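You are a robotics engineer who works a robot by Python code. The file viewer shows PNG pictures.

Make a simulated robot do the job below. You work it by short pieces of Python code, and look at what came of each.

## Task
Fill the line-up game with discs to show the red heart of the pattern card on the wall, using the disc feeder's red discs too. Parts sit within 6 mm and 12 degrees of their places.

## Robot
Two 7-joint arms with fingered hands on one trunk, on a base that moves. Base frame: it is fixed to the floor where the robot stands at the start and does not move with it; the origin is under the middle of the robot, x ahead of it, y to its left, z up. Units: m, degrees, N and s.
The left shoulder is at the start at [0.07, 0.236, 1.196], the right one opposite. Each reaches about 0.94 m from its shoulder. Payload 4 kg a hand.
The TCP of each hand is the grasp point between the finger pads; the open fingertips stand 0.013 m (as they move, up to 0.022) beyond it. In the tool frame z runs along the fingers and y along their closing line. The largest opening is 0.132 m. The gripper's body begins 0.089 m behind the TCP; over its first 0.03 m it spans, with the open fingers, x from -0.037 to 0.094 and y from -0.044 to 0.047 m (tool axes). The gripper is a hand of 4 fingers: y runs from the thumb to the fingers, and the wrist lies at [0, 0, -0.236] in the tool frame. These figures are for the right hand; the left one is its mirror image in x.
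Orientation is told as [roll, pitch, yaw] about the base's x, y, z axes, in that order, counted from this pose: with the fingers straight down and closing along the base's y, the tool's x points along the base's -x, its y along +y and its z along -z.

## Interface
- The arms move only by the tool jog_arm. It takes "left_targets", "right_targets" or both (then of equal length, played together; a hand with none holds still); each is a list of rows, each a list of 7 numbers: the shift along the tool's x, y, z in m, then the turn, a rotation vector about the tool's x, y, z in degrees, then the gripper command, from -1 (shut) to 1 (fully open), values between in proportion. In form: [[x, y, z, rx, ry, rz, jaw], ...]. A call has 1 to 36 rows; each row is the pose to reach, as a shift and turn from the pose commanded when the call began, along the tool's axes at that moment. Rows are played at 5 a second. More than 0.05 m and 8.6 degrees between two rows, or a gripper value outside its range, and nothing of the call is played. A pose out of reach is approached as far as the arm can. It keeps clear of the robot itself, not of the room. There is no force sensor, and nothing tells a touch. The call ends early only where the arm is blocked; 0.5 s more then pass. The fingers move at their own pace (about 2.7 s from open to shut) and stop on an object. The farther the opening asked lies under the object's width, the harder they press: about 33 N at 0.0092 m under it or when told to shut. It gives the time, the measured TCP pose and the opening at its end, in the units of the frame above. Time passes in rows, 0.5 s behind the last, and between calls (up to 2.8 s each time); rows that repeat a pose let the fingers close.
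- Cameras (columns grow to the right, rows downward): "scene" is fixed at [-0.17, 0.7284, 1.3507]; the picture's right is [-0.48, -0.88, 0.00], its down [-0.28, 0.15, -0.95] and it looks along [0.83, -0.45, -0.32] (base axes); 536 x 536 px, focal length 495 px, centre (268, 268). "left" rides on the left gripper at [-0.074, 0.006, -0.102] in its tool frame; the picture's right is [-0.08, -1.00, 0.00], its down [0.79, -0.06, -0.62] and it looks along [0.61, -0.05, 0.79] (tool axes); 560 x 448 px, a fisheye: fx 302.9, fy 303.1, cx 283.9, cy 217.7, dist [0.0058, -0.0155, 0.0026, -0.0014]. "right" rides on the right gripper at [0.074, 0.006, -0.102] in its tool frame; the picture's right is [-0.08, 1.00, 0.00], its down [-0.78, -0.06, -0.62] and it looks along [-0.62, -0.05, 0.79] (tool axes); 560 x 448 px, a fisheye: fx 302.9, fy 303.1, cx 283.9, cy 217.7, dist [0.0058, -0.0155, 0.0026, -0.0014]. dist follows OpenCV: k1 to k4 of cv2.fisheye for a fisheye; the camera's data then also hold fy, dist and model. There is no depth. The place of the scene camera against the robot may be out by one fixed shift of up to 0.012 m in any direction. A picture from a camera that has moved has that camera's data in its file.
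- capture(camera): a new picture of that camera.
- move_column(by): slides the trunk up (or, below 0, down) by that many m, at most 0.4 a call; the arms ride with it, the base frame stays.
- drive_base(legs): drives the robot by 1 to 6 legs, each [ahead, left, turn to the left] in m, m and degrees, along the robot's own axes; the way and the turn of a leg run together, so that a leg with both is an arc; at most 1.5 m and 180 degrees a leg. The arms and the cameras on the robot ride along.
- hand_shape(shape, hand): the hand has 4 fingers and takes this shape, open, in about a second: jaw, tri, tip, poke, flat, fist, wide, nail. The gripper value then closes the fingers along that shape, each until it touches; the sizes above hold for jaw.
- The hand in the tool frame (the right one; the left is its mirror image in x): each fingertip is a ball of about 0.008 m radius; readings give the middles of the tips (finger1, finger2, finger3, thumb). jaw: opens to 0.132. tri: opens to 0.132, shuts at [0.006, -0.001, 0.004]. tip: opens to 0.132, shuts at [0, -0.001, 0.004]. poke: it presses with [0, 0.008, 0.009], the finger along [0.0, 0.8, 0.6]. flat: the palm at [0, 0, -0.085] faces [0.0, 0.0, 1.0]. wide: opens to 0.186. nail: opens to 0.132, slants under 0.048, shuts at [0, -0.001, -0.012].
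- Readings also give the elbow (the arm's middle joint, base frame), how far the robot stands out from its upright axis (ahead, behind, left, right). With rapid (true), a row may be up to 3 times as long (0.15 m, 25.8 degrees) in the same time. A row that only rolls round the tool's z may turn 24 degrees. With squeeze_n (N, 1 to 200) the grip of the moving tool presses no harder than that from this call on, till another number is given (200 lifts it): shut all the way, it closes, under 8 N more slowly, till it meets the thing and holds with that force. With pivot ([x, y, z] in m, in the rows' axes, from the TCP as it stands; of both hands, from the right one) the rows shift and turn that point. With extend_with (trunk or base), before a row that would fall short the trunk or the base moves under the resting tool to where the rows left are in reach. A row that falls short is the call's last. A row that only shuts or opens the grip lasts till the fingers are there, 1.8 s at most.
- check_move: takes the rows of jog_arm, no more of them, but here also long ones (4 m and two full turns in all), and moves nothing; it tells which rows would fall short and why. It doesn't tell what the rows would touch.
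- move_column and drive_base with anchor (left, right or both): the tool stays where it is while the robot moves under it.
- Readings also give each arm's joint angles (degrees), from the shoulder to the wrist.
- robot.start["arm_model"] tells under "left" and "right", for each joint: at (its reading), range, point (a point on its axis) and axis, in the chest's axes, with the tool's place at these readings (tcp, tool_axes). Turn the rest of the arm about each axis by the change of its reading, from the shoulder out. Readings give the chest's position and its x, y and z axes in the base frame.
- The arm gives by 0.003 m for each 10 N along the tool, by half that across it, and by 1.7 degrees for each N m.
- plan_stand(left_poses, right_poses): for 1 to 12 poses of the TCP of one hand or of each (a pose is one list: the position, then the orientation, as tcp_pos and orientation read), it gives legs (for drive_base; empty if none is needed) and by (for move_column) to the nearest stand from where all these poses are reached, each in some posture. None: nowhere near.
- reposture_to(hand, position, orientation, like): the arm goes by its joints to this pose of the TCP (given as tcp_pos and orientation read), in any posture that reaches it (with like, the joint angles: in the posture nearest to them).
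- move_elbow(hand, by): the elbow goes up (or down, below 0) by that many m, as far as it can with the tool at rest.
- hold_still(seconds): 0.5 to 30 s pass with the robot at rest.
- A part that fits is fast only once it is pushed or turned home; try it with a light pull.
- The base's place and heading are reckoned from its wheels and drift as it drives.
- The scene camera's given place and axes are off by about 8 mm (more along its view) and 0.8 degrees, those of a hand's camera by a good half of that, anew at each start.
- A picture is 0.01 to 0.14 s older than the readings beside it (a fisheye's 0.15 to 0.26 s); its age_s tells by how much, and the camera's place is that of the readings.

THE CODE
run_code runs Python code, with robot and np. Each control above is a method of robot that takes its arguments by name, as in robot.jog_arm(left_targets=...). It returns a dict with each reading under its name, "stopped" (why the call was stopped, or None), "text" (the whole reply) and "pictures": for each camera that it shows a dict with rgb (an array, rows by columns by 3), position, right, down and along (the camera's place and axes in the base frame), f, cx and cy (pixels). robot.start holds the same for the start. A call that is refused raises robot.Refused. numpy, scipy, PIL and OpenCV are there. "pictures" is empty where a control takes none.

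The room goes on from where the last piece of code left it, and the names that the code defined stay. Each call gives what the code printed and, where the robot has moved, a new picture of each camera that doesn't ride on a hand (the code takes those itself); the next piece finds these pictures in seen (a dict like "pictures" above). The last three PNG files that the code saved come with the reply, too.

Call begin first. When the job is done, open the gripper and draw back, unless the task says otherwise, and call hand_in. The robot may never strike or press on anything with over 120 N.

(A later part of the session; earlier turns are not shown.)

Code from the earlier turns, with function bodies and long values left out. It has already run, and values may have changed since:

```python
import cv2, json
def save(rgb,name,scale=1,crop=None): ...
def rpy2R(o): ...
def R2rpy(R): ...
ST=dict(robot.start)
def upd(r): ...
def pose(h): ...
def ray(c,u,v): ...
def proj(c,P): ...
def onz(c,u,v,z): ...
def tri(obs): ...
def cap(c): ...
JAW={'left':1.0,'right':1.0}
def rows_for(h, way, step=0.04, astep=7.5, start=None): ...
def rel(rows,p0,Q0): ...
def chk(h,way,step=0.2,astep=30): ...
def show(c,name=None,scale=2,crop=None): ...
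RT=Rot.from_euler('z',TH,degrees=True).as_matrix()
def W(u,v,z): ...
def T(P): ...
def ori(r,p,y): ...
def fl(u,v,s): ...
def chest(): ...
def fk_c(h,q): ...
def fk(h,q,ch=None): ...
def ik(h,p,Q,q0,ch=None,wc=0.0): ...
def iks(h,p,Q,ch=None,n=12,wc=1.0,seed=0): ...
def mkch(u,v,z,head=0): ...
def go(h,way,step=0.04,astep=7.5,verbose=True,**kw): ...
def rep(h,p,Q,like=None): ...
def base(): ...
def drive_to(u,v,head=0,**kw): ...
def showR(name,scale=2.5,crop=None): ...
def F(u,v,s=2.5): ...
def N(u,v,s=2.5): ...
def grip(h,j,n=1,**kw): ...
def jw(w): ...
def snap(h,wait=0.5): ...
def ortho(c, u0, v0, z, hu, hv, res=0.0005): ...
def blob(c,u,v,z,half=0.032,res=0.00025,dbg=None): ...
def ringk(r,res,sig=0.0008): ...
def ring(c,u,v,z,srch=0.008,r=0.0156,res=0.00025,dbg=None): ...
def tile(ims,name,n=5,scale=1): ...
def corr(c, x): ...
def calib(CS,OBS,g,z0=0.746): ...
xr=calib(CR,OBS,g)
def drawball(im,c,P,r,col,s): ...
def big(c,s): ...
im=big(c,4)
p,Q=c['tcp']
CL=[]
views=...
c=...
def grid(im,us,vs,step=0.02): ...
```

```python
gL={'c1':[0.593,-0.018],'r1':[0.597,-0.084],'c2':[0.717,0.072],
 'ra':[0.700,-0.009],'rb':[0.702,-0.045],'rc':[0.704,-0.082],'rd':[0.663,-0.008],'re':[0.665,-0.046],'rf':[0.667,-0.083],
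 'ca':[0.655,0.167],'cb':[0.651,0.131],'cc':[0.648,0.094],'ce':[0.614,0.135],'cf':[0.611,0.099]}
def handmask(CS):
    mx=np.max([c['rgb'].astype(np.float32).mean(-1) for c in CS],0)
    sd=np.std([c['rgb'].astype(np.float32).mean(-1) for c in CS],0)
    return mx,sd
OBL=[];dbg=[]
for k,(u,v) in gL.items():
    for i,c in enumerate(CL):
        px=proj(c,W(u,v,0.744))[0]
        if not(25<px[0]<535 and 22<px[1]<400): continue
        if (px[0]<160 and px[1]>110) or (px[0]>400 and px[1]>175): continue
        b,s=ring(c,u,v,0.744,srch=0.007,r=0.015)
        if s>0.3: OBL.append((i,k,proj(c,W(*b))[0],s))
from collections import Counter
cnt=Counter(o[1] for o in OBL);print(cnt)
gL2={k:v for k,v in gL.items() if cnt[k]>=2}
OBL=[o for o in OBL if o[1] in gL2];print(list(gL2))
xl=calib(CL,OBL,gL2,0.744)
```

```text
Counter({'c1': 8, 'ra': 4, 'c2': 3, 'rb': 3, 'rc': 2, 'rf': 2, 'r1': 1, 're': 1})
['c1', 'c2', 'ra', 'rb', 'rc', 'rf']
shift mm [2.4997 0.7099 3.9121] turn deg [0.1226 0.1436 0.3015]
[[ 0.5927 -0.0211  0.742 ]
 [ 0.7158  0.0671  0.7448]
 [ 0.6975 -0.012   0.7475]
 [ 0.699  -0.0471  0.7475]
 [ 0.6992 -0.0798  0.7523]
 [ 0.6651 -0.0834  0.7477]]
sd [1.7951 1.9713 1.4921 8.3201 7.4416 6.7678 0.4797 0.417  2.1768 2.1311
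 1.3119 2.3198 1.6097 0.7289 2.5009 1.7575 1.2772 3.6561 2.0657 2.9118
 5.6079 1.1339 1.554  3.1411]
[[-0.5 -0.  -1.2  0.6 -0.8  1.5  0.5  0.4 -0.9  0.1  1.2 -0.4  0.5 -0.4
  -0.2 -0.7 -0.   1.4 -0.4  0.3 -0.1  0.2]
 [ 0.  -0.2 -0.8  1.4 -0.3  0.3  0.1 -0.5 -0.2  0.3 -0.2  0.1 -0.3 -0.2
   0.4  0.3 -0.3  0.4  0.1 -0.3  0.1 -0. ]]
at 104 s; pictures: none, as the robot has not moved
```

```python
def ring2(c,u,v,z,srch=0.005,rs=(0.0140,0.0145,0.015,0.0155,0.016),dbg=None):
    o=[(ring(c,u,v,z,srch,r),r) for r in rs];(b,s),r=max(o,key=lambda t:t[0][1])
    if dbg is not None: ring(c,u,v,z,srch,r,dbg=dbg)
    return b,s,r
OBL=[];dbg=[]
for k,(u,v) in gL.items():
    z=0.743 if k[1] in '12' else 0.747
    u-=0.002;v-=0.002
    for i,c0 in enumerate(CL):
        c=corr(c0,xl)
        px=proj(c,W(u,v,z))[0]
        if not(25<px[0]<535 and 22<px[1]<400): continue
        if (px[0]<150 and px[1]>110) or (px[0]>405 and px[1]>180): continue
        b,s,r=ring2(c,u,v,z,dbg=dbg);print(k,i,b,round(s,2),r,end=' | ')
        if s>0.25: OBL.append((i,k,proj(c,W(*b))[0],s))
cnt=Counter(o[1] for o in OBL);print(cnt)
gL2={k:v for k,v in gL.items() if cnt[k]>=2}
OBL=[o for o in OBL if o[1] in gL2];print(list(gL2))
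xl=calib(CL,OBL,gL2,0.744)
tile(dbg,'a.png',12,0.6)
```

```text
c1 0 [ 0.5942 -0.021   0.743 ] 0.25 0.0145 | c1 1 [ 0.5941 -0.0214  0.743 ] 0.2 0.014 | c1 2 [ 0.5931 -0.0215  0.743 ] 0.44 0.0145 | c1 3 [ 0.5929 -0.0211  0.743 ] 0.47 0.0145 | c1 4 [ 0.5934 -0.0214  0.743 ] 0.48 0.0145 | c1 5 [ 0.5915 -0.0204  0.743 ] 0.47 0.0145 | c1 6 [ 0.5934 -0.0209  0.743 ] 0.4 0.0145 | c1 7 [ 0.5923 -0.0199  0.743 ] 0.34 0.0145 | c1 8 [ 0.5932 -0.0211  0.743 ] 0.41 0.0145 | c1 9 [ 0.5925 -0.0207  0.743 ] 0.4 0.0145 | r1 0 [ 0.5967 -0.0863  0.743 ] 0.18 0.0145 | r1 1 [ 0.5961 -0.0865  0.743 ] 0.27 0.0145 | r1 2 [ 0.5954 -0.0872  0.743 ] 0.31 0.014 | r1 3 [ 0.595  -0.0869  0.743 ] 0.28 0.0145 | r1 4 [ 0.5959 -0.0872  0.743 ] 0.27 0.0145 | r1 5 [ 0.5939 -0.0864  0.743 ] 0.31 0.0145 | r1 6 [ 0.5957 -0.0868  0.743 ] 0.22 0.015 | r1 7 [ 0.5946 -0.0857  0.743 ] 0.28 0.0145 | r1 8 [ 0.5958 -0.0868  0.743 ] 0.33 0.0145 | r1 9 [ 0.5953 -0.086   0.743 ] 0.27 0.014 | c2 0 [0.716  0.0671 0.743 ] 0.21 0.0145 | c2 1 [0.7164 0.067  0.743 ] 0.32 0.0145 | c2 5 [0.7149 0.0676 0.743 ] 0.43 0.0145 | c2 6 [0.7157 0.0665 0.743 ] 0.3 0.0145 | c2 8 [0.7169 0.0692 0.743 ] 0.37 0.0145 | c2 9 [0.7142 0.0677 0.743 ] 0.21 0.0145 | ra 0 [ 0.6982 -0.0121  0.747 ] 0.23 0.0155 | ra 1 [ 0.6977 -0.0123  0.747 ] 0.29 0.0145 | ra 3 [ 0.6972 -0.0121  0.747 ] 0.32 0.0145 | ra 4 [ 0.6982 -0.0123  0.747 ] 0.32 0.0145 | ra 5 [ 0.6964 -0.0116  0.747 ] 0.28 0.0145 | ra 6 [ 0.6977 -0.0118  0.747 ] 0.32 0.0145 | ra 7 [ 0.6969 -0.0109  0.747 ] 0.27 0.015 | ra 9 [ 0.697  -0.0112  0.747 ] 0.24 0.015 | rb 0 [ 0.6998 -0.0471  0.747 ] 0.23 0.015 | rb 1 [ 0.6995 -0.0476  0.747 ] 0.39 0.0145 | rb 3 [ 0.6992 -0.0475  0.747 ] 0.35 0.0145 | rb 4 [ 0.7001 -0.0476  0.747 ] 0.25 0.0145 | rb 5 [ 0.6979 -0.0473  0.747 ] 0.21 0.015 | rb 6 [ 0.6997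 -0.0472  0.747 ] 0.29 0.0145 | rb 7 [ 0.6987 -0.0462  0.747 ] 0.32 0.0145 | rb 9 [ 0.6987 -0.0463  0.747 ] 0.24 0.0145 | rc 0 [ 0.7016 -0.0823  0.747 ] 0.23 0.015 | rc 1 [ 0.7013 -0.0829  0.747 ] 0.27 0.0145 | rc 3 [ 0.701  -0.0831  0.747 ] 0.3 0.0145 | rc 4 [ 0.7032 -0.085   0.747 ] 0.16 0.015 | rc 5 [ 0.6998 -0.0827  0.747 ] 0.15 0.015 | rc 7 [ 0.7004 -0.0818  0.747 ] 0.31 0.015 | rc 9 [ 0.7007 -0.0816  0.747 ] 0.21 0.0145 | rd 0 [ 0.6625 -0.0103  0.747 ] 0.22 0.0155 | rd 1 [ 0.662  -0.0106  0.747 ] 0.21 0.0155 | rd 3 [ 0.6616 -0.0103  0.747 ] 0.21 0.015 | rd 4 [ 0.6622 -0.0104  0.747 ] 0.23 0.0145 | rd 5 [ 0.6621 -0.0109  0.747 ] 0.26 0.0145 | rd 6 [ 0.662  -0.0099  0.747 ] 0.21 0.0145 | rd 7 [ 0.6611 -0.0092  0.747 ] 0.24 0.0155 | rd 8 [ 0.6622 -0.0109  0.747 ] 0.2 0.0145 | rd 9 [ 0.6612 -0.0099  0.747 ] 0.18 0.0155 | re 0 [ 0.664  -0.0482  0.747 ] 0.23 0.0155 | re 1 [ 0.6638 -0.0485  0.747 ] 0.28 0.015 | re 3 [ 0.6633 -0.0482  0.747 ] 0.31 0.0145 | re 4 [ 0.6639 -0.0485  0.747 ] 0.26 0.0145 | re 5 [ 0.662  -0.0478  0.747 ] 0.27 0.0145 | re 6 [ 0.6637 -0.048   0.747 ] 0.26 0.0145 | re 7 [ 0.6626 -0.0471  0.747 ] 0.27 0.015 | re 8 [ 0.6638 -0.0486  0.747 ] 0.14 0.015 | re 9 [ 0.6628 -0.0473  0.747 ] 0.22 0.0145 | rf 0 [ 0.6659 -0.0832  0.747 ] 0.26 0.0145 | rf 1 [ 0.6654 -0.0837  0.747 ] 0.31 0.015 | rf 3 [ 0.665  -0.0838  0.747 ] 0.31 0.0145 | rf 4 [ 0.6659 -0.0839  0.747 ] 0.2 0.015 | rf 5 [ 0.6637 -0.0835  0.747 ] 0.23 0.015 | rf 6 [ 0.6654 -0.0837  0.747 ] 0.23 0.015 | rf 7 [ 0.6645 -0.0825  0.747 ] 0.28 0.015 | ca 0 [0.6559 0.1612 0.747 ] 0.08 0.015 | ca 5 [0.6559 0.1613 0.747 ] 0.28 0.015 | cb 0 [0.6525 0.1257 0.747 ] 0.05 0.015 | cb 2 [0.6512 0.1266 0.747 ] 0.25 0.0155 | cb 5 [0.6524 0.1255 0.747 ] 0.21 0.015 | cc 0 [0.6491 0.0899 0.747 ] 0.05 0.015 | cc 2 [0.6477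 0.0906 0.747 ] 0.24 0.0155 | cc 5 [0.6468 0.0887 0.747 ] 0.23 0.0145 | cc 7 [0.6477 0.0917 0.747 ] 0.1 0.015 | cc 9 [0.6472 0.0886 0.747 ] 0.06 0.016 | ce 2 [0.6149 0.1312 0.747 ] 0.27 0.015 | ce 7 [0.6145 0.1324 0.747 ] 0.09 0.015 | cf 0 [0.6125 0.0947 0.747 ] 0.07 0.015 | cf 2 [0.6114 0.0953 0.747 ] 0.23 0.015 | cf 7 [0.6117 0.0942 0.747 ] 0.13 0.015 | cf 9 [0.6117 0.0931 0.747 ] 0.1 0.0155 | Counter({'c1': 8, 'r1': 8, 'ra': 6, 're': 6, 'c2': 4, 'rb': 4, 'rf': 4, 'rc': 3, 'rd': 1, 'ca': 1, 'ce': 1})
['c1', 'r1', 'c2', 'ra', 'rb', 'rc', 're', 'rf']
shift mm [1.5096 0.2679 4.1203] turn deg [-0.044   0.4603  0.1682]
[[ 0.5927 -0.0212  0.743 ]
 [ 0.5955 -0.0868  0.7433]
 [ 0.7148  0.0672  0.7443]
 [ 0.697  -0.0117  0.7474]
 [ 0.6993 -0.0471  0.7467]
 [ 0.7007 -0.0822  0.7477]
 [ 0.6633 -0.0482  0.7468]
 [ 0.6651 -0.0832  0.7475]]
sd [1.5369 1.4335 1.1145 5.9614 6.383  4.7551 0.456  0.3797 1.6907 0.571
 0.857  1.7998 1.4616 1.0364 2.1042 1.3479 0.6421 2.3407 1.4168 1.0934
 3.0962 1.4553 1.5389 3.1989 0.8437 0.8562 2.1887 0.9152 1.4351 3.1205]
[[-0.4 -0.  -1.1  0.4 -0.9  1.5  0.5  0.   0.1 -0.4  0.2 -1.1  0.6  1.3
   0.5  0.2 -1.2 -0.1  0.1  1.7 -0.8  0.3 -0.9  0.  -0.7  1.4 -0.5  0.1
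  -0.8  1.5 -0.4 -0.3  1.  -0.4  0.3 -0.9  0.3 -0.7  1.7 -0.  -0.4 -0.1
   1.2]
 [-0.  -0.1 -0.8  1.4 -0.2  0.1  0.1 -0.5  0.8 -0.1 -0.5 -0.6  1.  -0.1
   0.6 -0.3  0.1  1.  -0.6 -0.4 -0.  -0.3 -0.8  0.6  0.   0.1 -0.1 -0.3
  -0.3  0.2  0.1 -0.1  0.2  0.3 -0.1 -0.7  0.7 -0.  -0.1  0.7  0.  -0.3
   0. ]]
at 104 s; pictures: a.png
```

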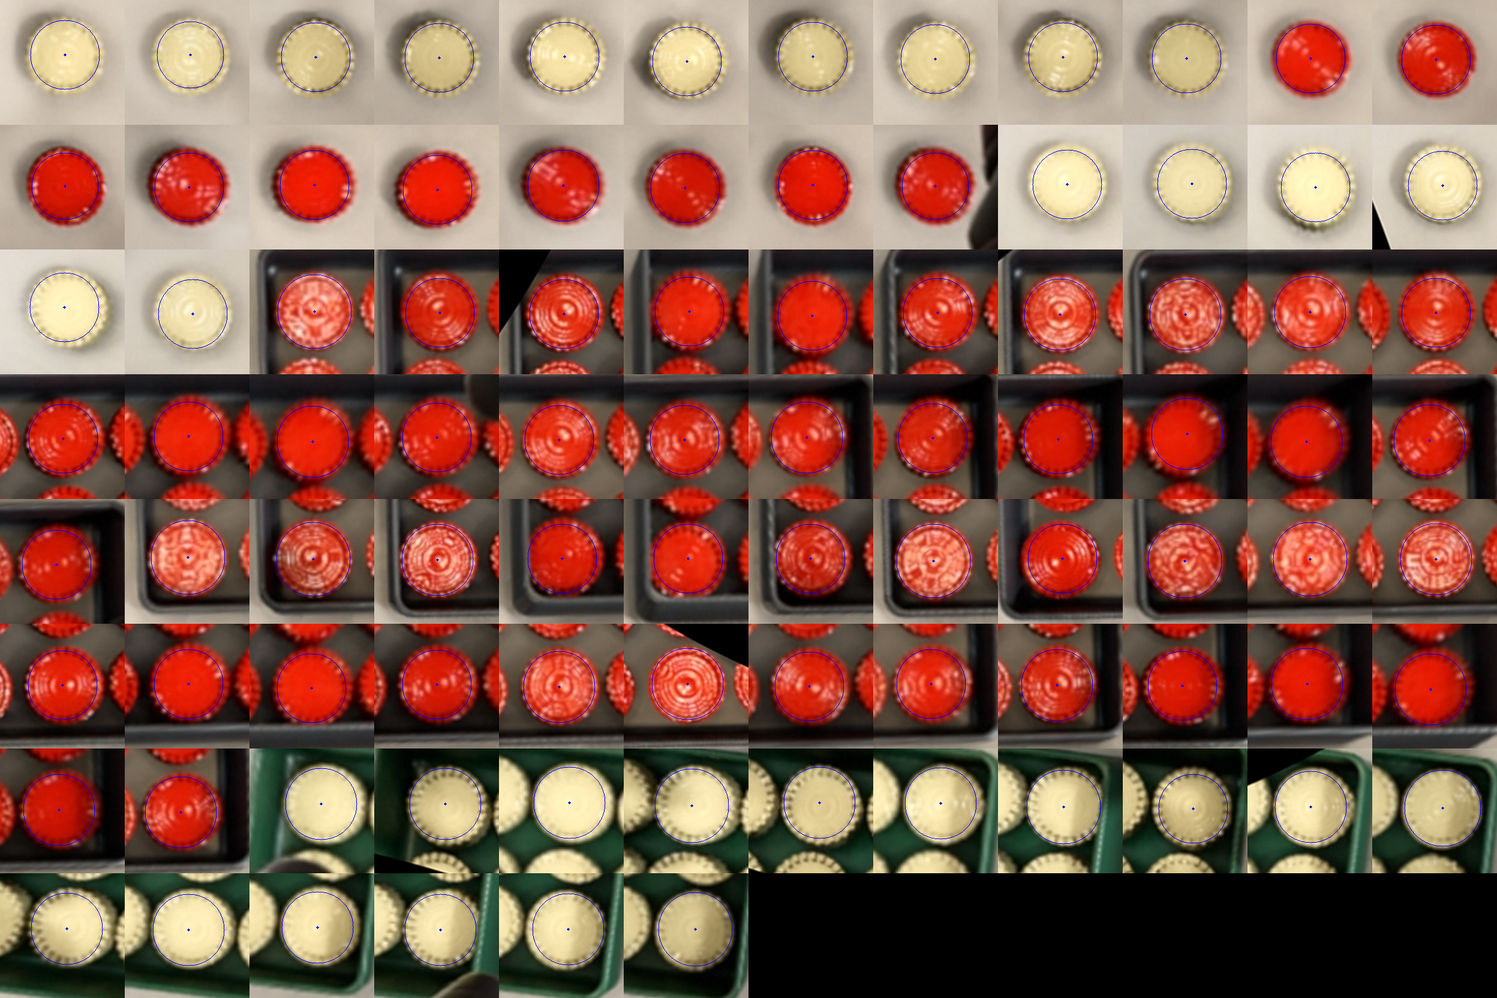

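```python
XC={'left':xl[:6].copy(),'right':xr[:6].copy()}
def snap(h,wait=0.5):
    if wait: upd(robot.hold_still(seconds=wait))
    p=robot.capture(camera=h)['pictures'][h]
    if h!='scene':
        p['hand']=h;p['tcp']=pose(h);p['tips']=np.array(ST[h+'_fingertips']);p['q']=ST[h+'_joint angles']
        p=corr(p,XC[h])
    return p
CLc=[corr(c,xl) for c in CL]
ims=[]
for z in(0.755,0.76,0.765,0.77):
    for a,b in((1,5),(3,9)):
        A=ortho(CLc[a],0.682,-0.047,z,0.055,0.075,0.00035)[0].astype(float).mean(-1);B=ortho(CLc[b],0.682,-0.047,z,0.055,0.075,0.00035)[0].astype(float).mean(-1)
        im=np.clip(np.stack([A,B,B],-1)*1.3,0,255).astype(np.uint8);cv2.putText(im,str(z),(5,15),0,0.5,(255,255,0));ims.append(im)
tile(ims[::2]+ims[1::2],'a.png',4)
```

```text
at 104 s; pictures: a.png
```

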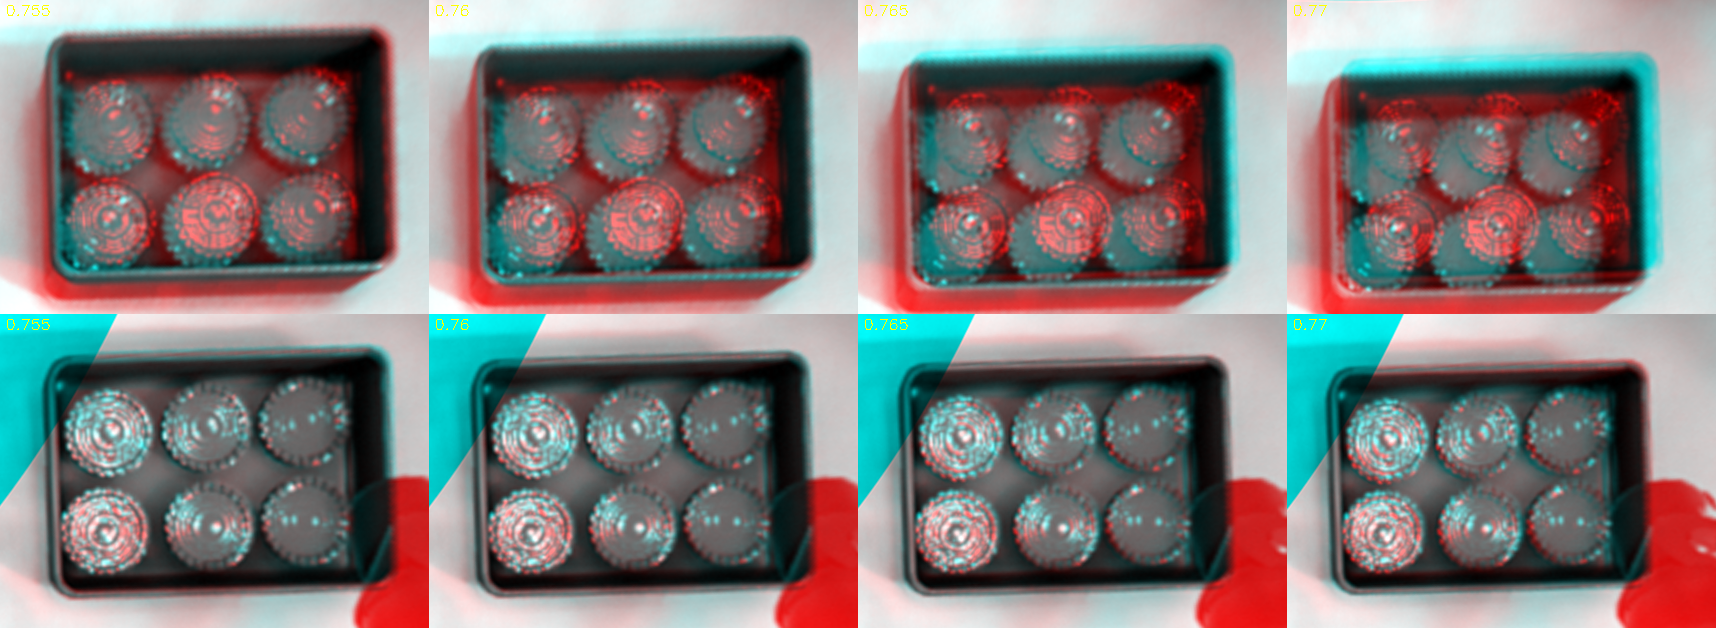

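```python
def frame(z,y):
    z=np.array(z,float);z/=np.linalg.norm(z);y=np.array(y,float);y=y-z*(y@z);y/=np.linalg.norm(y)
    return RT@np.array([np.cross(y,z),y,z]).T
go('left',[(W(0.60,0.02,0.97),ori(0,0,0)),(W(0.58,-0.08,0.97),ori(0,0,90))])
upd(robot.hand_shape(shape='tip',hand='left'));grip('left',jw(0.04))
upd(robot.hand_shape(shape='tip',hand='right'));JAW['right']=1.0
# right camera to look along +v : tool x down-ish
Qr=frame([0,np.cos(np.radians(38)),-np.sin(np.radians(38))],[-1,0,0])
print(T(Qr@np.array([-0.62,-0.05,0.79])))
chk('right',[(W(0.56,-0.30,0.96),Qr),(W(0.57,-0.17,0.96),Qr)])
```

```text
left T [ 0.5772 -0.0788  0.9704] [ 0.  0. 90.] err [-2.8  1.2  0.4] 0.0 w 0.1315 q [  88   30 -108  107  -72   -8  -14] t 108.5
grip -0.394 0.0403 [[-0.0231, 0.1014, -0.012], [-0.0003, 0.0274, 0.0068], [0.0232, 0.1027, -0.0123], [-0.0001, -0.0308, 0.0028]] None
[0.05   1.0042 0.0022]
every row is in reach
right fingertips at the last pose, as now bent (base frame): [[0.499, 0.068, 0.948], [0.512, 0.107, 0.956], [0.486, 0.092, 0.985], [0.639, 0.18, 0.956]]
at 113 s; pictures: scene
```

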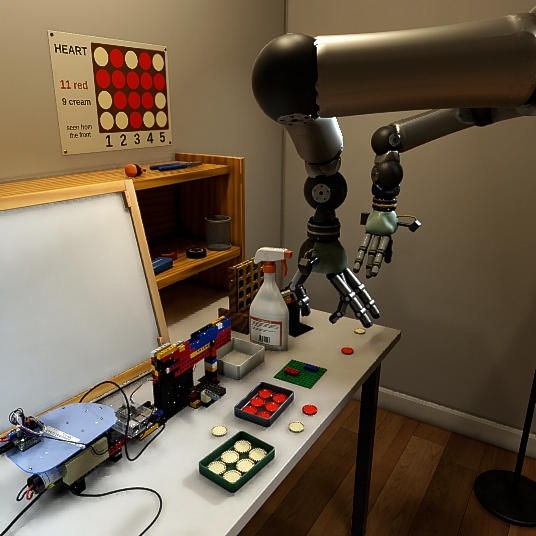

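```python
go('right',[(W(0.56,-0.30,0.97),Qr),(W(0.575,-0.15,0.975),Qr)])
def planeimg(c,P0,ex,ey,hx,hy,res):
    xs=-hx+(np.arange(int(2*hx/res))+.5)*res;ys=-hy+(np.arange(int(2*hy/res))+.5)*res
    X,Y=np.meshgrid(xs,ys)
    P=P0+X.reshape(-1,1)*ex+Y.reshape(-1,1)*ey
    px=proj(c,P).astype(np.float32).reshape(len(ys),len(xs),2)
    return cv2.remap(np.ascontiguousarray(c['rgb']).astype(np.uint8),px[...,0],px[...,1],cv2.INTER_CUBIC),xs,ys
def ticks(im,xs,ys,step=0.01):
    im=im.copy();res=xs[1]-xs[0]
    for x in np.arange(np.ceil(xs[0]/step),xs[-1]/step)*step:
        for y in np.arange(np.ceil(ys[0]/step),ys[-1]/step)*step:
            cv2.circle(im,(int(round((x-xs[0])/res)),int(round((y-ys[0])/res))),3 if abs(x)<1e-6 and abs(y)<1e-6 else 1,(0,255,255),-1)
    return im
def prof():
    c=snap('right');p,Q=pose('left')
    im,xs,ys=planeimg(c,p-0.01*Q[:,2],Q[:,1],Q[:,2],0.07,0.04,0.0002)
    im=(255*(im/255.)**0.7).astype(np.uint8)
    im=ticks(im,xs,ys)
    for t in ST['left_fingertips'][1::2]:
        cv2.circle(im,(int((t[1]-xs[0])/0.0002),int((t[2]+0.01-ys[0])/0.0002)),40,(255,0,0),1)
    cv2.putText(im,'%s %.4f'%(ST['left_shape'],ST['left_width']),(5,20),0,0.6,(255,255,0));print(ST['left_fingertips'])
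    return im
ims=[prof()]
grip('left',jw(0.028));ims.append(prof())
upd(robot.hand_shape(shape='nail',hand='left'));grip('left',jw(0.042));ims.append(prof())
grip('left',jw(0.028));ims.append(prof())
upd(robot.hand_shape(shape='jaw',hand='left'));grip('left',jw(0.04));ims.append(prof())
upd(robot.hand_shape(shape='tip',hand='left'));grip('left',jw(0.008));ims.append(prof())
tile(ims,'a.png',2)
```

```text
right T [ 0.5765 -0.1482  0.9752] [ -0.1 -51.6  90.2] err [1.5 1.8 0.2] 0.4 w 0.132 q [ 66  38 -99 103 -26   5 -36] t 117.0
[[-0.0231, 0.1014, -0.012], [-0.0003, 0.0274, 0.0068], [0.0232, 0.1027, -0.0123], [0.0, -0.0309, 0.0029]]
grip -0.576 0.029 [[-0.0228, 0.1025, -0.0114], [-0.0005, 0.0209, 0.0054], [0.0227, 0.1022, -0.0109], [-0.0003, -0.0248, 0.0026]] None
[[-0.0228, 0.1025, -0.0114], [0.0001, 0.0224, 0.0065], [0.0227, 0.1022, -0.0109], [0.0, -0.0245, 0.0035]]
grip -0.364 0.0371 [[-0.023, 0.101, -0.011], [0.0002, 0.0249, -0.0116], [0.0226, 0.1014, -0.0101], [-0.0003, -0.0293, -0.0119]] None
[[-0.0229, 0.102, -0.0116], [0.0003, 0.0292, -0.0112], [0.0224, 0.1016, -0.012], [0.0001, -0.0314, -0.0138]]
grip -0.576 0.0281 [[-0.0229, 0.102, -0.0116], [-0.0003, 0.0213, -0.0115], [0.0224, 0.1016, -0.012], [-0.0002, -0.0236, -0.0123]] None
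[[-0.0235, 0.1013, -0.0109], [-0.0003, 0.0213, -0.0115], [0.0228, 0.102, -0.0112], [-0.0002, -0.0236, -0.0123]]
grip -0.394 0.0389 [[-0.0227, 0.0262, 0.0044], [-0.0009, 0.0266, 0.0058], [0.0234, 0.0262, 0.0049], [-0.0001, -0.0283, 0.0024]] None
[[-0.0221, 0.0282, 0.0048], [-0.0001, 0.0268, 0.0045], [0.0231, 0.0281, 0.0053], [-0.0003, -0.0295, 0.0023]]
grip -0.879 0.0078 [[-0.0233, 0.0982, -0.0081], [-0.0006, 0.0107, 0.0046], [0.0223, 0.0969, -0.0081], [-0.0003, -0.0145, 0.0035]] None
[[-0.0233, 0.0982, -0.0081], [0.0001, 0.013, 0.0052], [0.0223, 0.0969, -0.0081], [-0.0005, -0.0142, 0.004]]
at 134 s; pictures: scene, a.png
```

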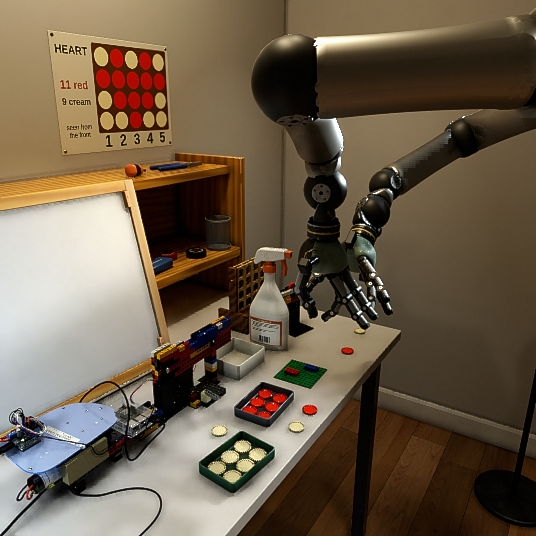

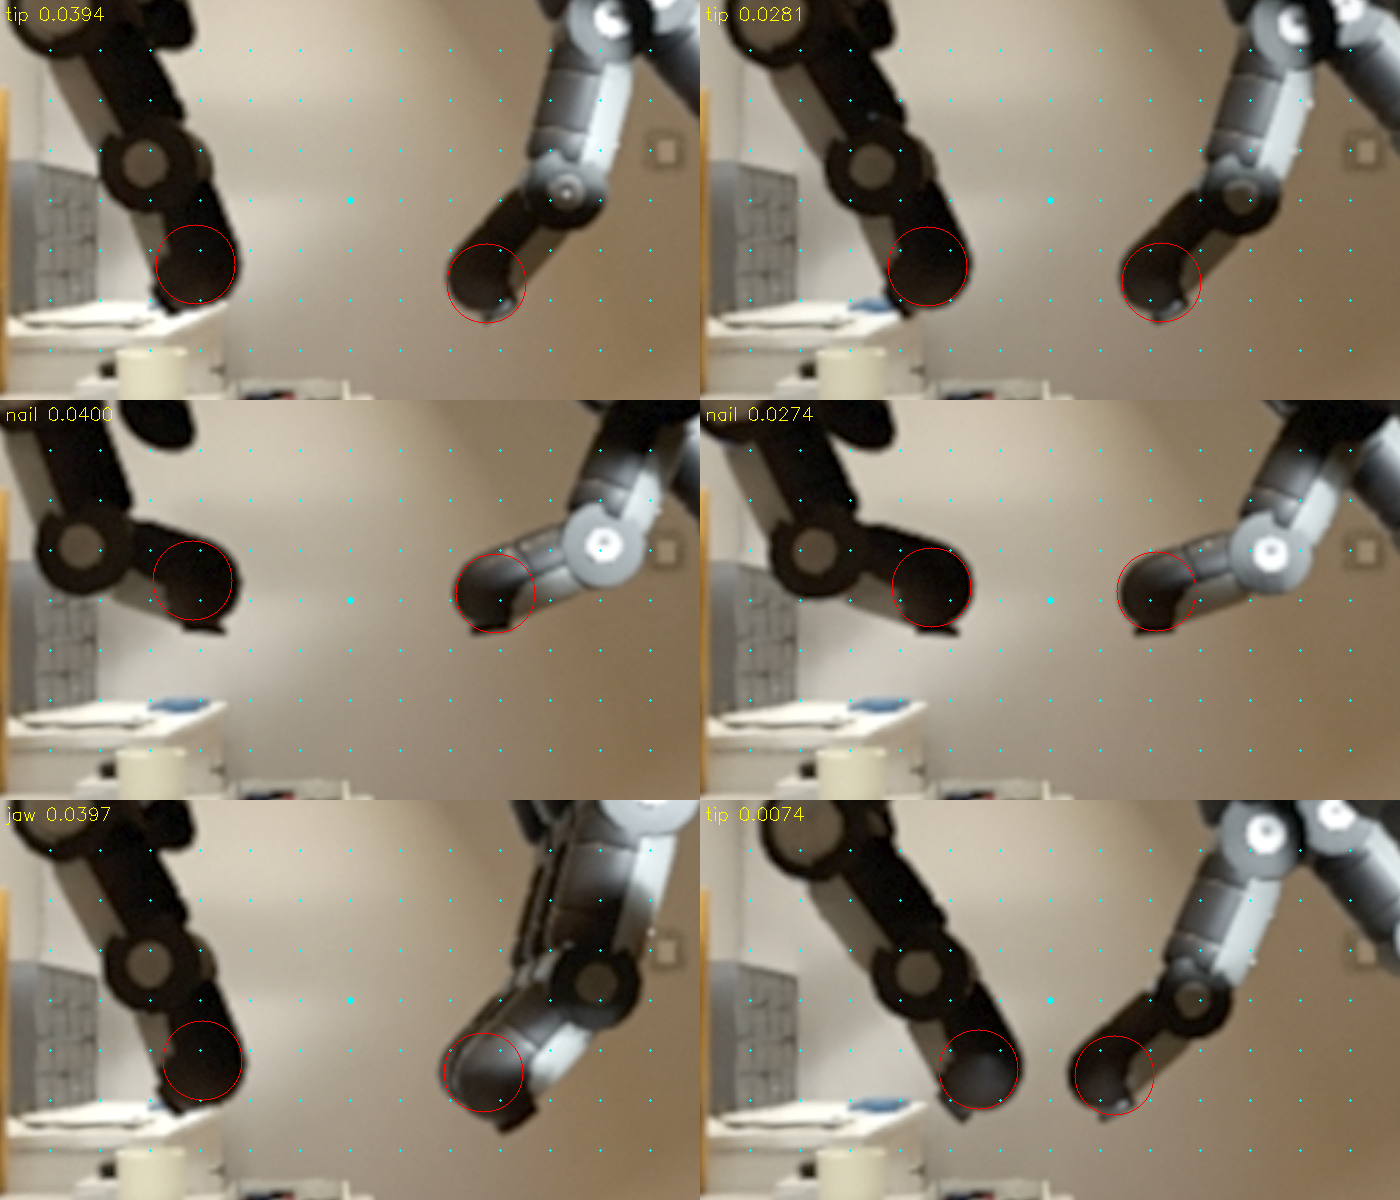

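```python
qR=np.array([80,35,-110,85,-60,0,50.]);qL=np.array([80,35,-110,90,-60,-10,-110.])
def best(h,p,Q,ch):
    q0=(qR if h=='right' else qL).copy();o=[]
    for j7 in(-120,0,120):
        q0[6]=j7;q,e,m=ik(h,p,Q,q0,ch,wc=3.0)
        if e<3:o.append((q,m))
    if not o: return None
    q,m=max(o,key=lambda t:t[1]);return np.round(q).astype(int),round(m),np.round(T(fk(h,q,ch)[2][3]),2)
s=np.sqrt(.5)
for bu,z in((0.24,1.3),(0.24,1.4),(0.3,1.38)):
    ch=mkch(bu,-0.2,z);print('--',bu,z)
    for name,h,p,Q in [('ins1-','right',W(0.945,-0.343,0.945),ori(0,0,-90)),('ins5-','right',W(0.945,-0.492,0.945),ori(0,0,-90)),('ins5+','right',W(0.945,-0.492,0.945),ori(0,0,90)),
      ('pick r1','left',W(0.595,-0.087,0.75),ori(0,0,0)),('pick ca','left',W(0.655,0.16,0.75),ori(0,0,90)),('pick rc','left',W(0.70,-0.08,0.75),ori(0,0,45)),
      ('hoA','left',W(0.64,-0.18,0.93),frame([0,-s,-s],[-1,0,0])),('hoB','right',W(0.64,-0.18,0.93),frame([0,s,-s],[0,-s,-s]))]:
        print(name,best(h,p,Q,ch))
```

```text
-- 0.24 1.3
ins1- (array([  95,   -3, -137,   32,  -65,   41,  132]), 10, array([ 0.65, -0.4 ,  1.31]))
ins5- (array([  95,   12, -134,   33,  -68,   37,  117]), 13, array([ 0.65, -0.49,  1.31]))
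ins5+ (array([  95,   12, -135,   35,  -66,   38,  -61]), 12, array([ 0.65, -0.49,  1.31]))
pick r1 (array([  71,   27, -115,  109,  -63,  -26, -101]), 21, array([0.61, 0.17, 1.19]))
pick ca (array([ 60,  62, -96,  99, -60, -18, -57]), 24, array([0.47, 0.33, 1.2 ]))
pick rc (array([  73,   25, -111,   91,  -62,  -15,  -70]), 22, array([0.62, 0.15, 1.2 ]))
hoA (array([ 57,  52, -78, 121, -47,  -2, -34]), 23, array([0.51, 0.29, 1.18]))
hoB (array([  62,   46,  -84,  120,  -44,   -5, -119]), 24, array([ 0.54, -0.66,  1.18]))
-- 0.24 1.4
ins1- (array([ 57,  -2,  -6,  29, -42, -85,  47]), 21, array([ 0.62, -0.42,  1.24]))
ins5- (array([  83,    7, -145,   24,  -52,   45,  126]), 2, array([ 0.65, -0.46,  1.34]))
ins5+ (array([  84,    8, -146,   25,  -51,   45,  -52]), 1, array([ 0.65, -0.46,  1.34]))
pick r1 (array([  52,   27, -105,   91,  -57,  -33, -122]), 27, array([0.56, 0.17, 1.2 ]))
pick ca (array([ 42,  53, -83,  82, -52, -22, -71]), 32, array([0.47, 0.29, 1.23]))
pick rc (array([ 54,  22, -97,  71, -59, -24, -90]), 25, array([0.58, 0.13, 1.2 ]))
hoA (array([ 42,  47, -75, 109, -43,  -4, -50]), 35, array([0.49, 0.27, 1.22]))
hoB (array([  53,   42,  -90,  108,  -35,   -5, -133]), 36, array([ 0.53, -0.65,  1.24]))
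-- 0.3 1.38
ins1- (array([  87,   12, -112,   53,  -70,   11,  134]), 14, array([ 0.71, -0.48,  1.35]))
ins5- (array([  87,   27, -113,   56,  -68,   12,  121]), 16, array([ 0.69, -0.57,  1.35]))
ins5+ (array([  89,   27, -117,   57,  -66,   14,  -57]), 18, array([ 0.69, -0.57,  1.36]))
pick r1 (array([-18,   8, -33, 105,  36, -85,  88]), 30, array([0.29, 0.07, 1.04]))
pick ca (array([ 36,  61, -80,  96, -52, -27, -67]), 32, array([0.49, 0.32, 1.23]))
pick rc (array([  55,   27, -101,   88,  -60,  -29,  -79]), 24, array([0.63, 0.17, 1.19]))
hoA (array([ 36,  52, -71, 121, -43, -11, -48]), 23, array([0.51, 0.29, 1.19]))
hoB (array([  46,   47,  -85,  120,  -37,  -14, -132]), 24, array([ 0.56, -0.67,  1.2 ]))
at 134 s; pictures: none, as the robot has not moved
```

```python
go('right',[(W(0.58,-0.30,0.97),Qr),(W(0.62,-0.45,0.96),ori(0,0,60))])
go('left',[(W(0.64,0.05,0.92),ori(0,0,60))])
r=upd(robot.move_column(by=-0.03));print(r['stopped'],ST['chest position'])
drive_to(0.30,-0.2,0,anchor='both')
print(ST['text'])
```

```text
right T [ 0.6173 -0.4481  0.9591] [ 0.3  0.2 59.7] err [-2.7  1.9 -0.9] 0.5 w 0.132 q [  86   44 -107  101  -71   -6   -4] t 136.6
left T [0.6403 0.0508 0.9183] [ 0.1  0.2 59.9] err [ 0.3  0.8 -1.7] 0.2 w 0.0074 q [  88   40 -118   93  -60   -3  -68] t 138.4
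None [0.2077, -0.115, 1.3707]
base None [ 0.293 -0.207 -0.6  ] t 143.6
time_s: 143.6
left_tcp_pos: [0.5315, 0.3576, 0.8884]
left_orientation: [0.1, 0.1, 89.3]
left_width: 0.0074
left_shape: tip
left_fingertips: [[-0.0235, 0.1034, -0.0122], [0.0001, 0.013, 0.0052], [0.0232, 0.1011, -0.0108], [-0.0005, -0.0142, 0.004]]
left_joint angles: [84.5, 54.7, -121.7, 126.6, -61.2, -23.3, -53.3]
left_elbow: [0.3662, 0.5506, 1.3354]
right_tcp_pos: [0.7547, -0.0895, 0.9281]
right_orientation: [0.3, 0.0, 89.0]
right_width: 0.132
right_shape: tip
right_fingertips: [[0.0228, 0.1031, -0.0122], [-0.0004, 0.0738, 0.0058], [-0.0223, 0.1032, -0.0136], [0.0008, -0.0761, 0.0041]]
right_joint angles: [80.7, 57.1, -110.4, 134.9, -72.8, -23.1, 15.3]
right_elbow: [0.8547, -0.3377, 1.3278]
trunk travel left (down, up): [-0.851, 0.089]
robot x, y, heading: [0.3574, -0.0325, 29.4]
stands out: [0.432, 0.288, 0.581, 0.585]
chest position: [0.3622, -0.0291, 1.372]
chest axes: [[0.8721, 0.4893, -0.0027], [-0.4893, 0.8721, 0.0], [0.0023, 0.0013, 1.0]]
at 144 s; pictures: scene
```

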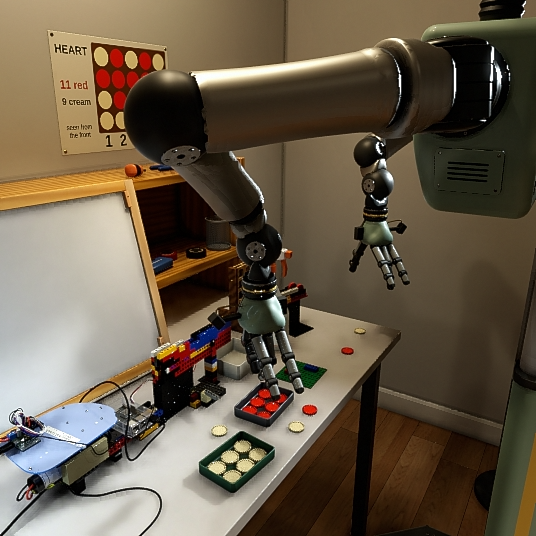

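```python
go('right',[(W(0.70,-0.48,1.02),ori(0,0,0),jw(0.025)),(W(0.78,-0.48,1.04),ori(0,0,-90))])
chk('right',[(W(0.94,-0.48,1.04),ori(0,0,-90)),(W(0.94,-0.48,0.96),ori(0,0,-90)),(W(0.94,-0.343,0.96),ori(0,0,-90))],step=0.05)
go('right',[(W(0.92,-0.47,1.02),ori(0,0,-90))])
G0=snap('right');save(G0['rgb'],'a.png',2.5)
```

```text
right T [ 0.7803 -0.4777  1.0395] [ -0.2  -0.2 -89.9] err [ 0.3  2.3 -0.5] 0.3 w 0.0244 q [ 108   48 -117  112  -73    6  150] t 148.0
every row is in reach
right fingertips at the last pose, as now bent (base frame): [[1.063, 0.244, 0.974], [1.003, 0.183, 0.957], [1.086, 0.205, 0.974], [0.967, 0.162, 0.957]]
right T [ 0.9171 -0.4719  1.0229] [  0.1   0.  -89.7] err [-2.9 -1.9  2.9] 0.3 w 0.0244 q [ 102   31 -120   76  -69   15  134] t 149.4
at 150 s; pictures: scene, a.png
```

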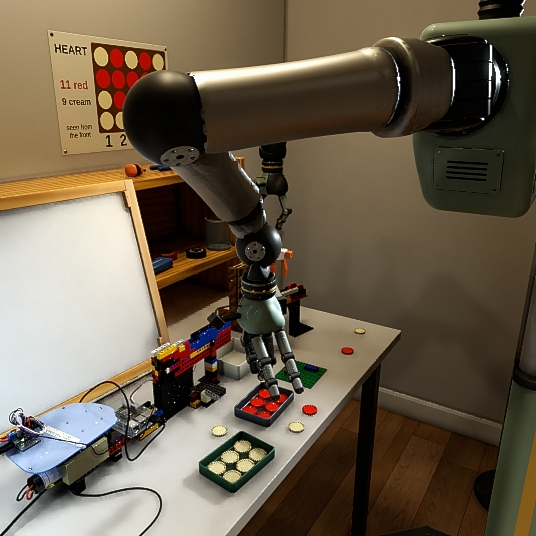

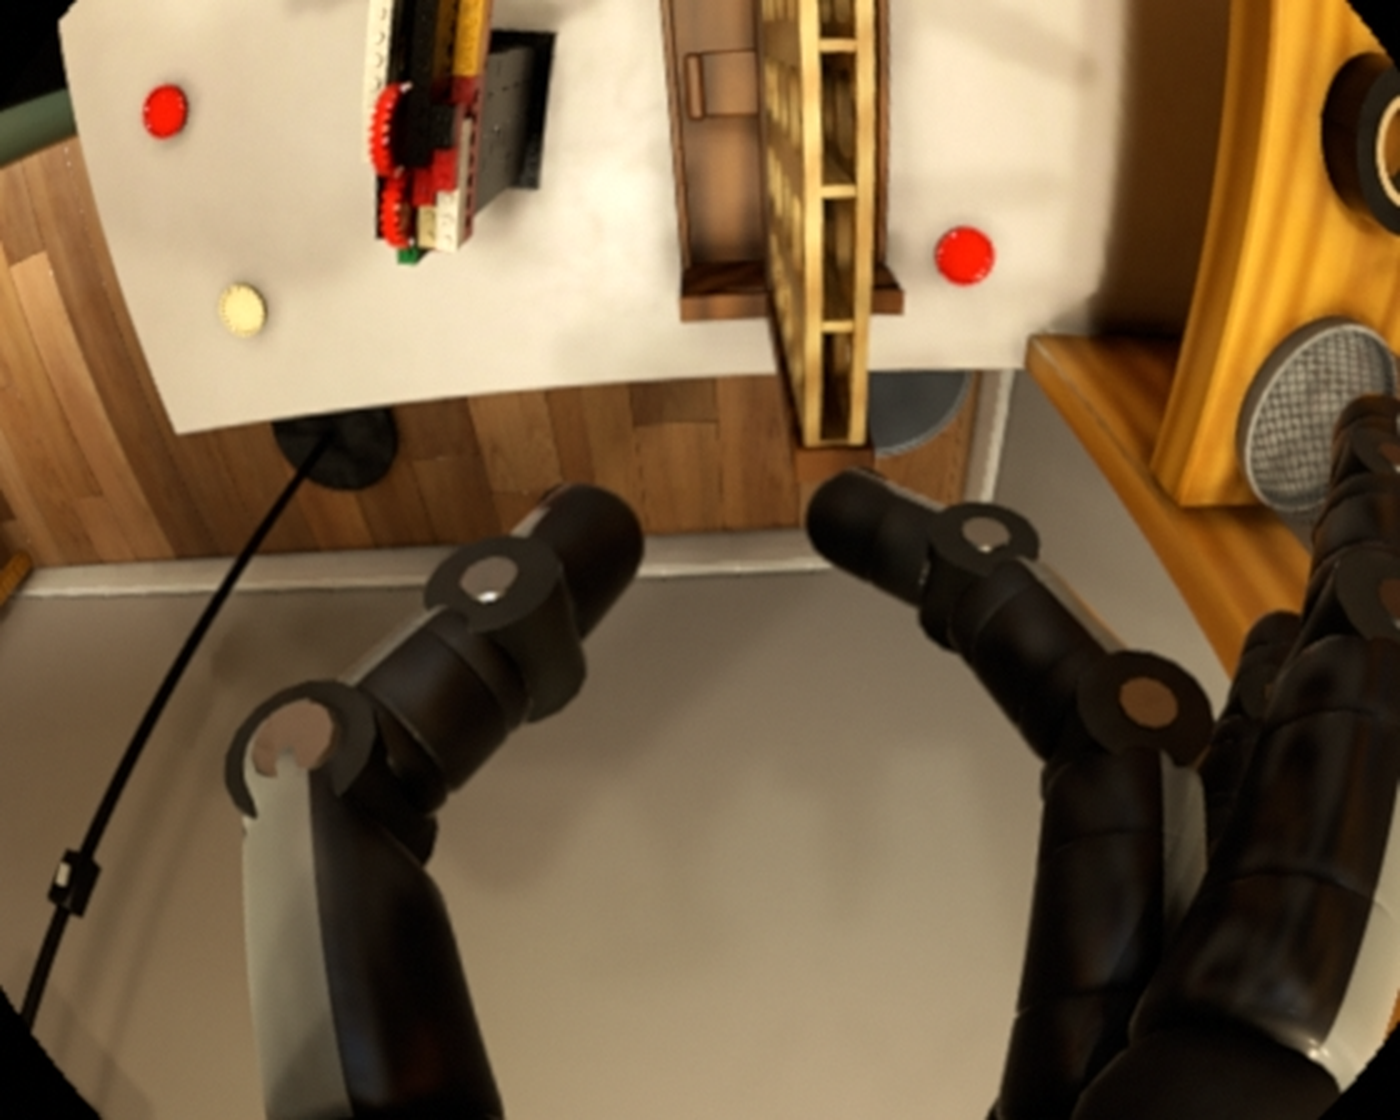

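```python
GS=[G0]
for u,v,z in[(0.965,-0.50,1.01),(0.955,-0.43,0.99),(0.92,-0.42,0.99),(0.945,-0.46,0.975)]:
    go('right',[(W(u,v,z),ori(0,0,-90))]);GS.append(snap('right'))
ims=[]
for z in(0.926,0.930,0.934,0.938):
    A=ortho(GS[1],0.95,-0.43,z,0.02,0.11,0.00025)[0].astype(float).mean(-1);B=ortho(GS[3],0.95,-0.43,z,0.02,0.11,0.00025)[0].astype(float).mean(-1)
    im=np.clip(np.stack([A,B,B],-1),0,255).astype(np.uint8);cv2.putText(im,str(z),(5,15),0,0.5,(255,255,0));ims.append(im)
tile(ims,'a.png',1,1.5)
save(GS[2]['rgb'],'b.png',2.5)
```

```text
right T [ 0.9652 -0.4971  1.0075] [  0.1   0.  -90.2] err [ 0.2  2.9 -2.5] 0.2 w 0.0244 q [  98   24 -123   57  -68   22  124] t 151.5
right T [ 0.9551 -0.4308  0.9932] [ -0.3   0.  -89.7] err [ 0.1 -0.8  3.2] 0.4 w 0.0244 q [  96   19 -120   59  -68   19  131] t 153.0
right T [ 0.9193 -0.4215  0.9882] [ -0.1   0.  -90. ] err [-0.7 -1.5 -1.8] 0.1 w 0.0244 q [  96   25 -117   72  -68   12  138] t 154.8
right T [ 0.9482 -0.4601  0.9755] [  0.3   0.  -89.9] err [ 3.2 -0.1  0.5] 0.3 w 0.0244 q [  94   24 -119   61  -67   16  129] t 156.2
at 157 s; pictures: scene, a.png, b.png
```

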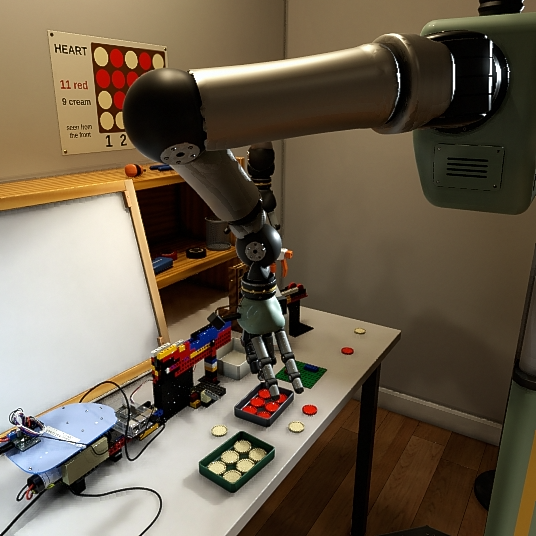

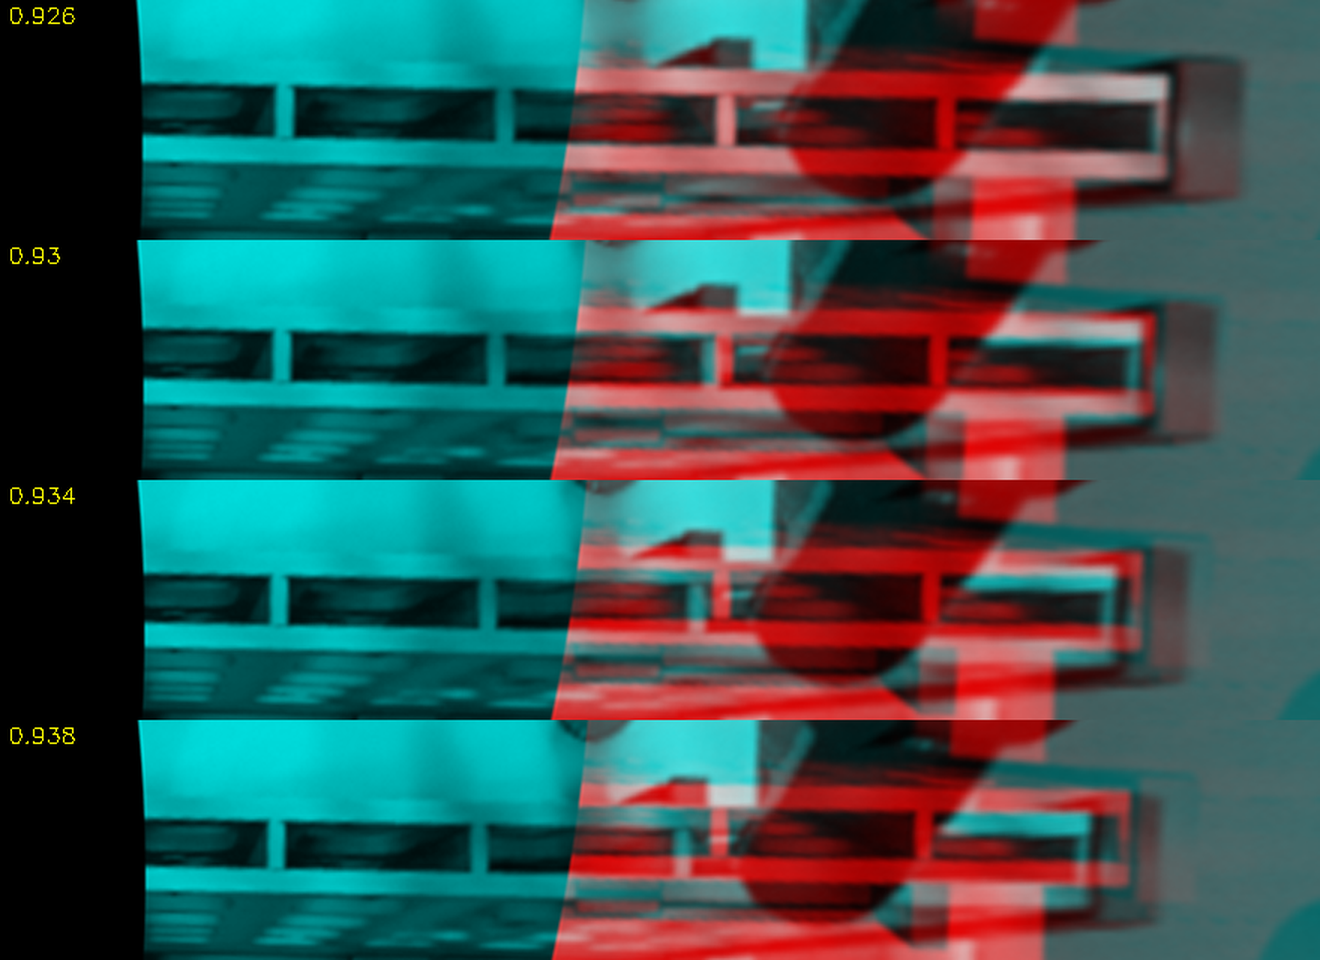

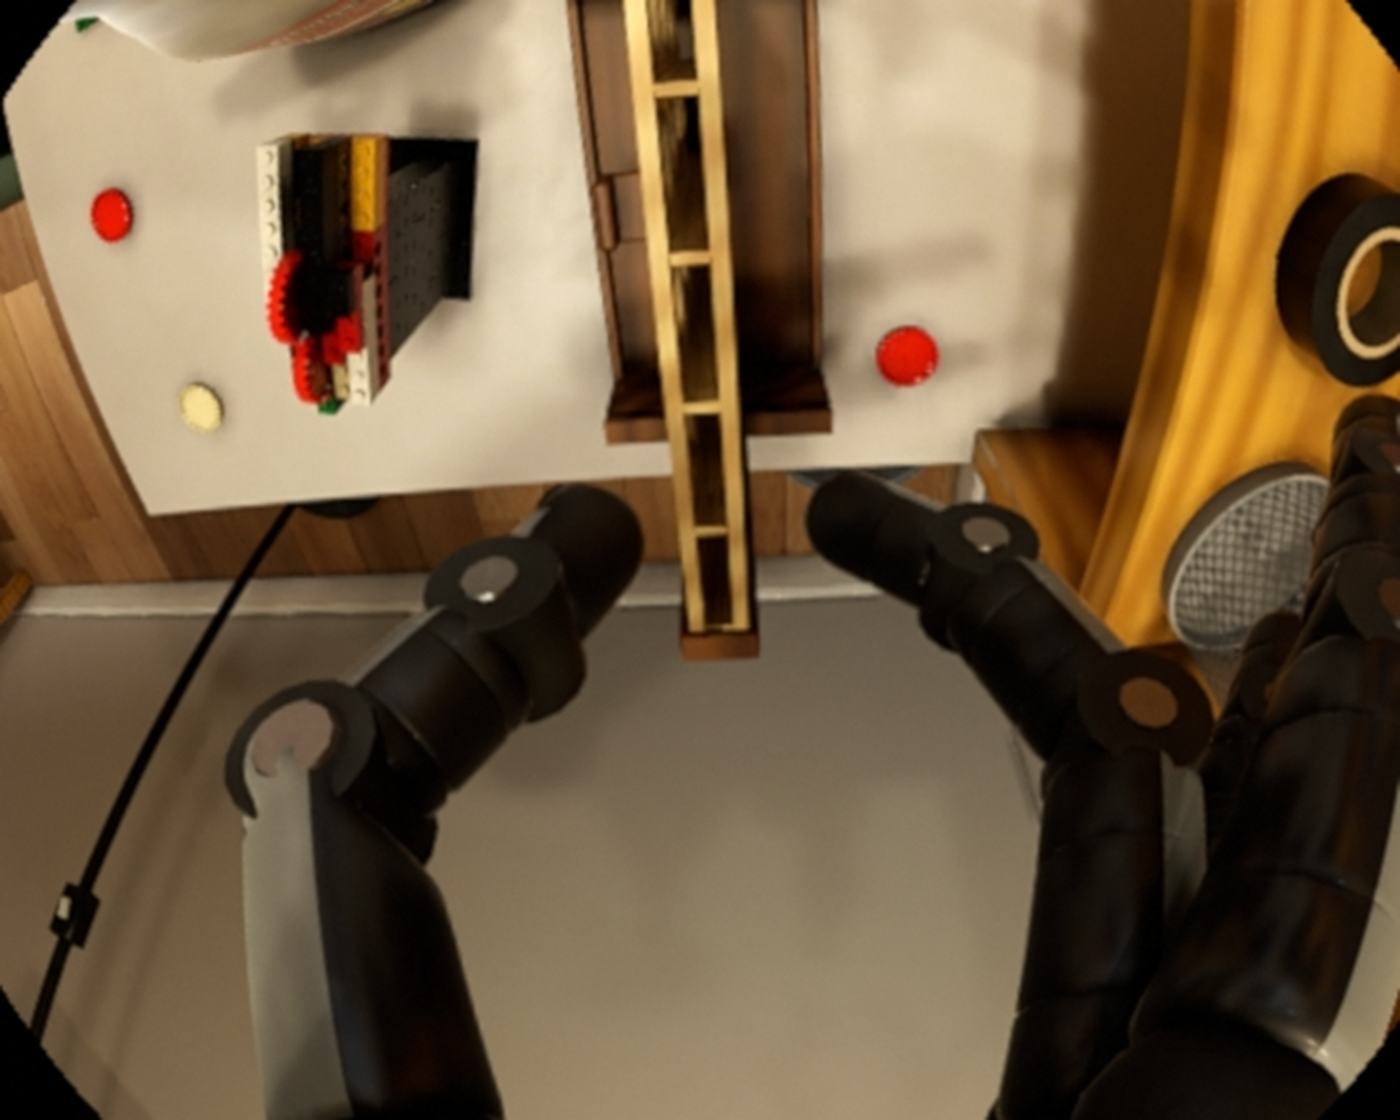

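```python
ZG=0.926
COLV={1:-0.349,2:-0.3858,3:-0.4227,4:-0.4594,5:-0.496}
def slotu(v): return 0.9513+(v+0.3673)*0.0184
go('right',[(W(0.94,-0.47,1.03),ori(0,0,-90)),(W(0.72,-0.47,1.03),ori(0,0,-90)),(W(0.68,-0.45,0.98),ori(0,0,0))])
go('left',[(W(0.60,-0.02,0.80),ori(0,0,45),jw(0.042))])
c=snap('left')
save(grid(*ortho(c,0.63,-0.02,0.743,0.07,0.1,0.0002)),'a.png')
dbg=[]
for k in('c1','r1'):
    print(k,ring2(c,*gL[k],0.743,srch=0.014,dbg=dbg))
tile(dbg,'b.png',2)
```

```text
right T [ 0.6782 -0.4515  0.9813] [ 0.3  0.2 -0.2] err [-1.8 -1.5  1.3] 0.4 w 0.0244 q [ 101   51 -122  128  -67   -9   73] t 161.1
left T [ 0.6009 -0.0228  0.801 ] [ 0.  -0.1 45.1] err [ 0.9 -2.8  1. ] 0.1 w 0.0405 q [  69   39 -124  116  -52  -34  -64] t 162.2
c1 (array([ 0.5928, -0.0231,  0.743 ]), 0.47137963068675504, 0.0145)
r1 (array([ 0.5946, -0.0902,  0.743 ]), 0.15061339918439118, 0.0145)
at 163 s; pictures: scene, a.png, b.png
```

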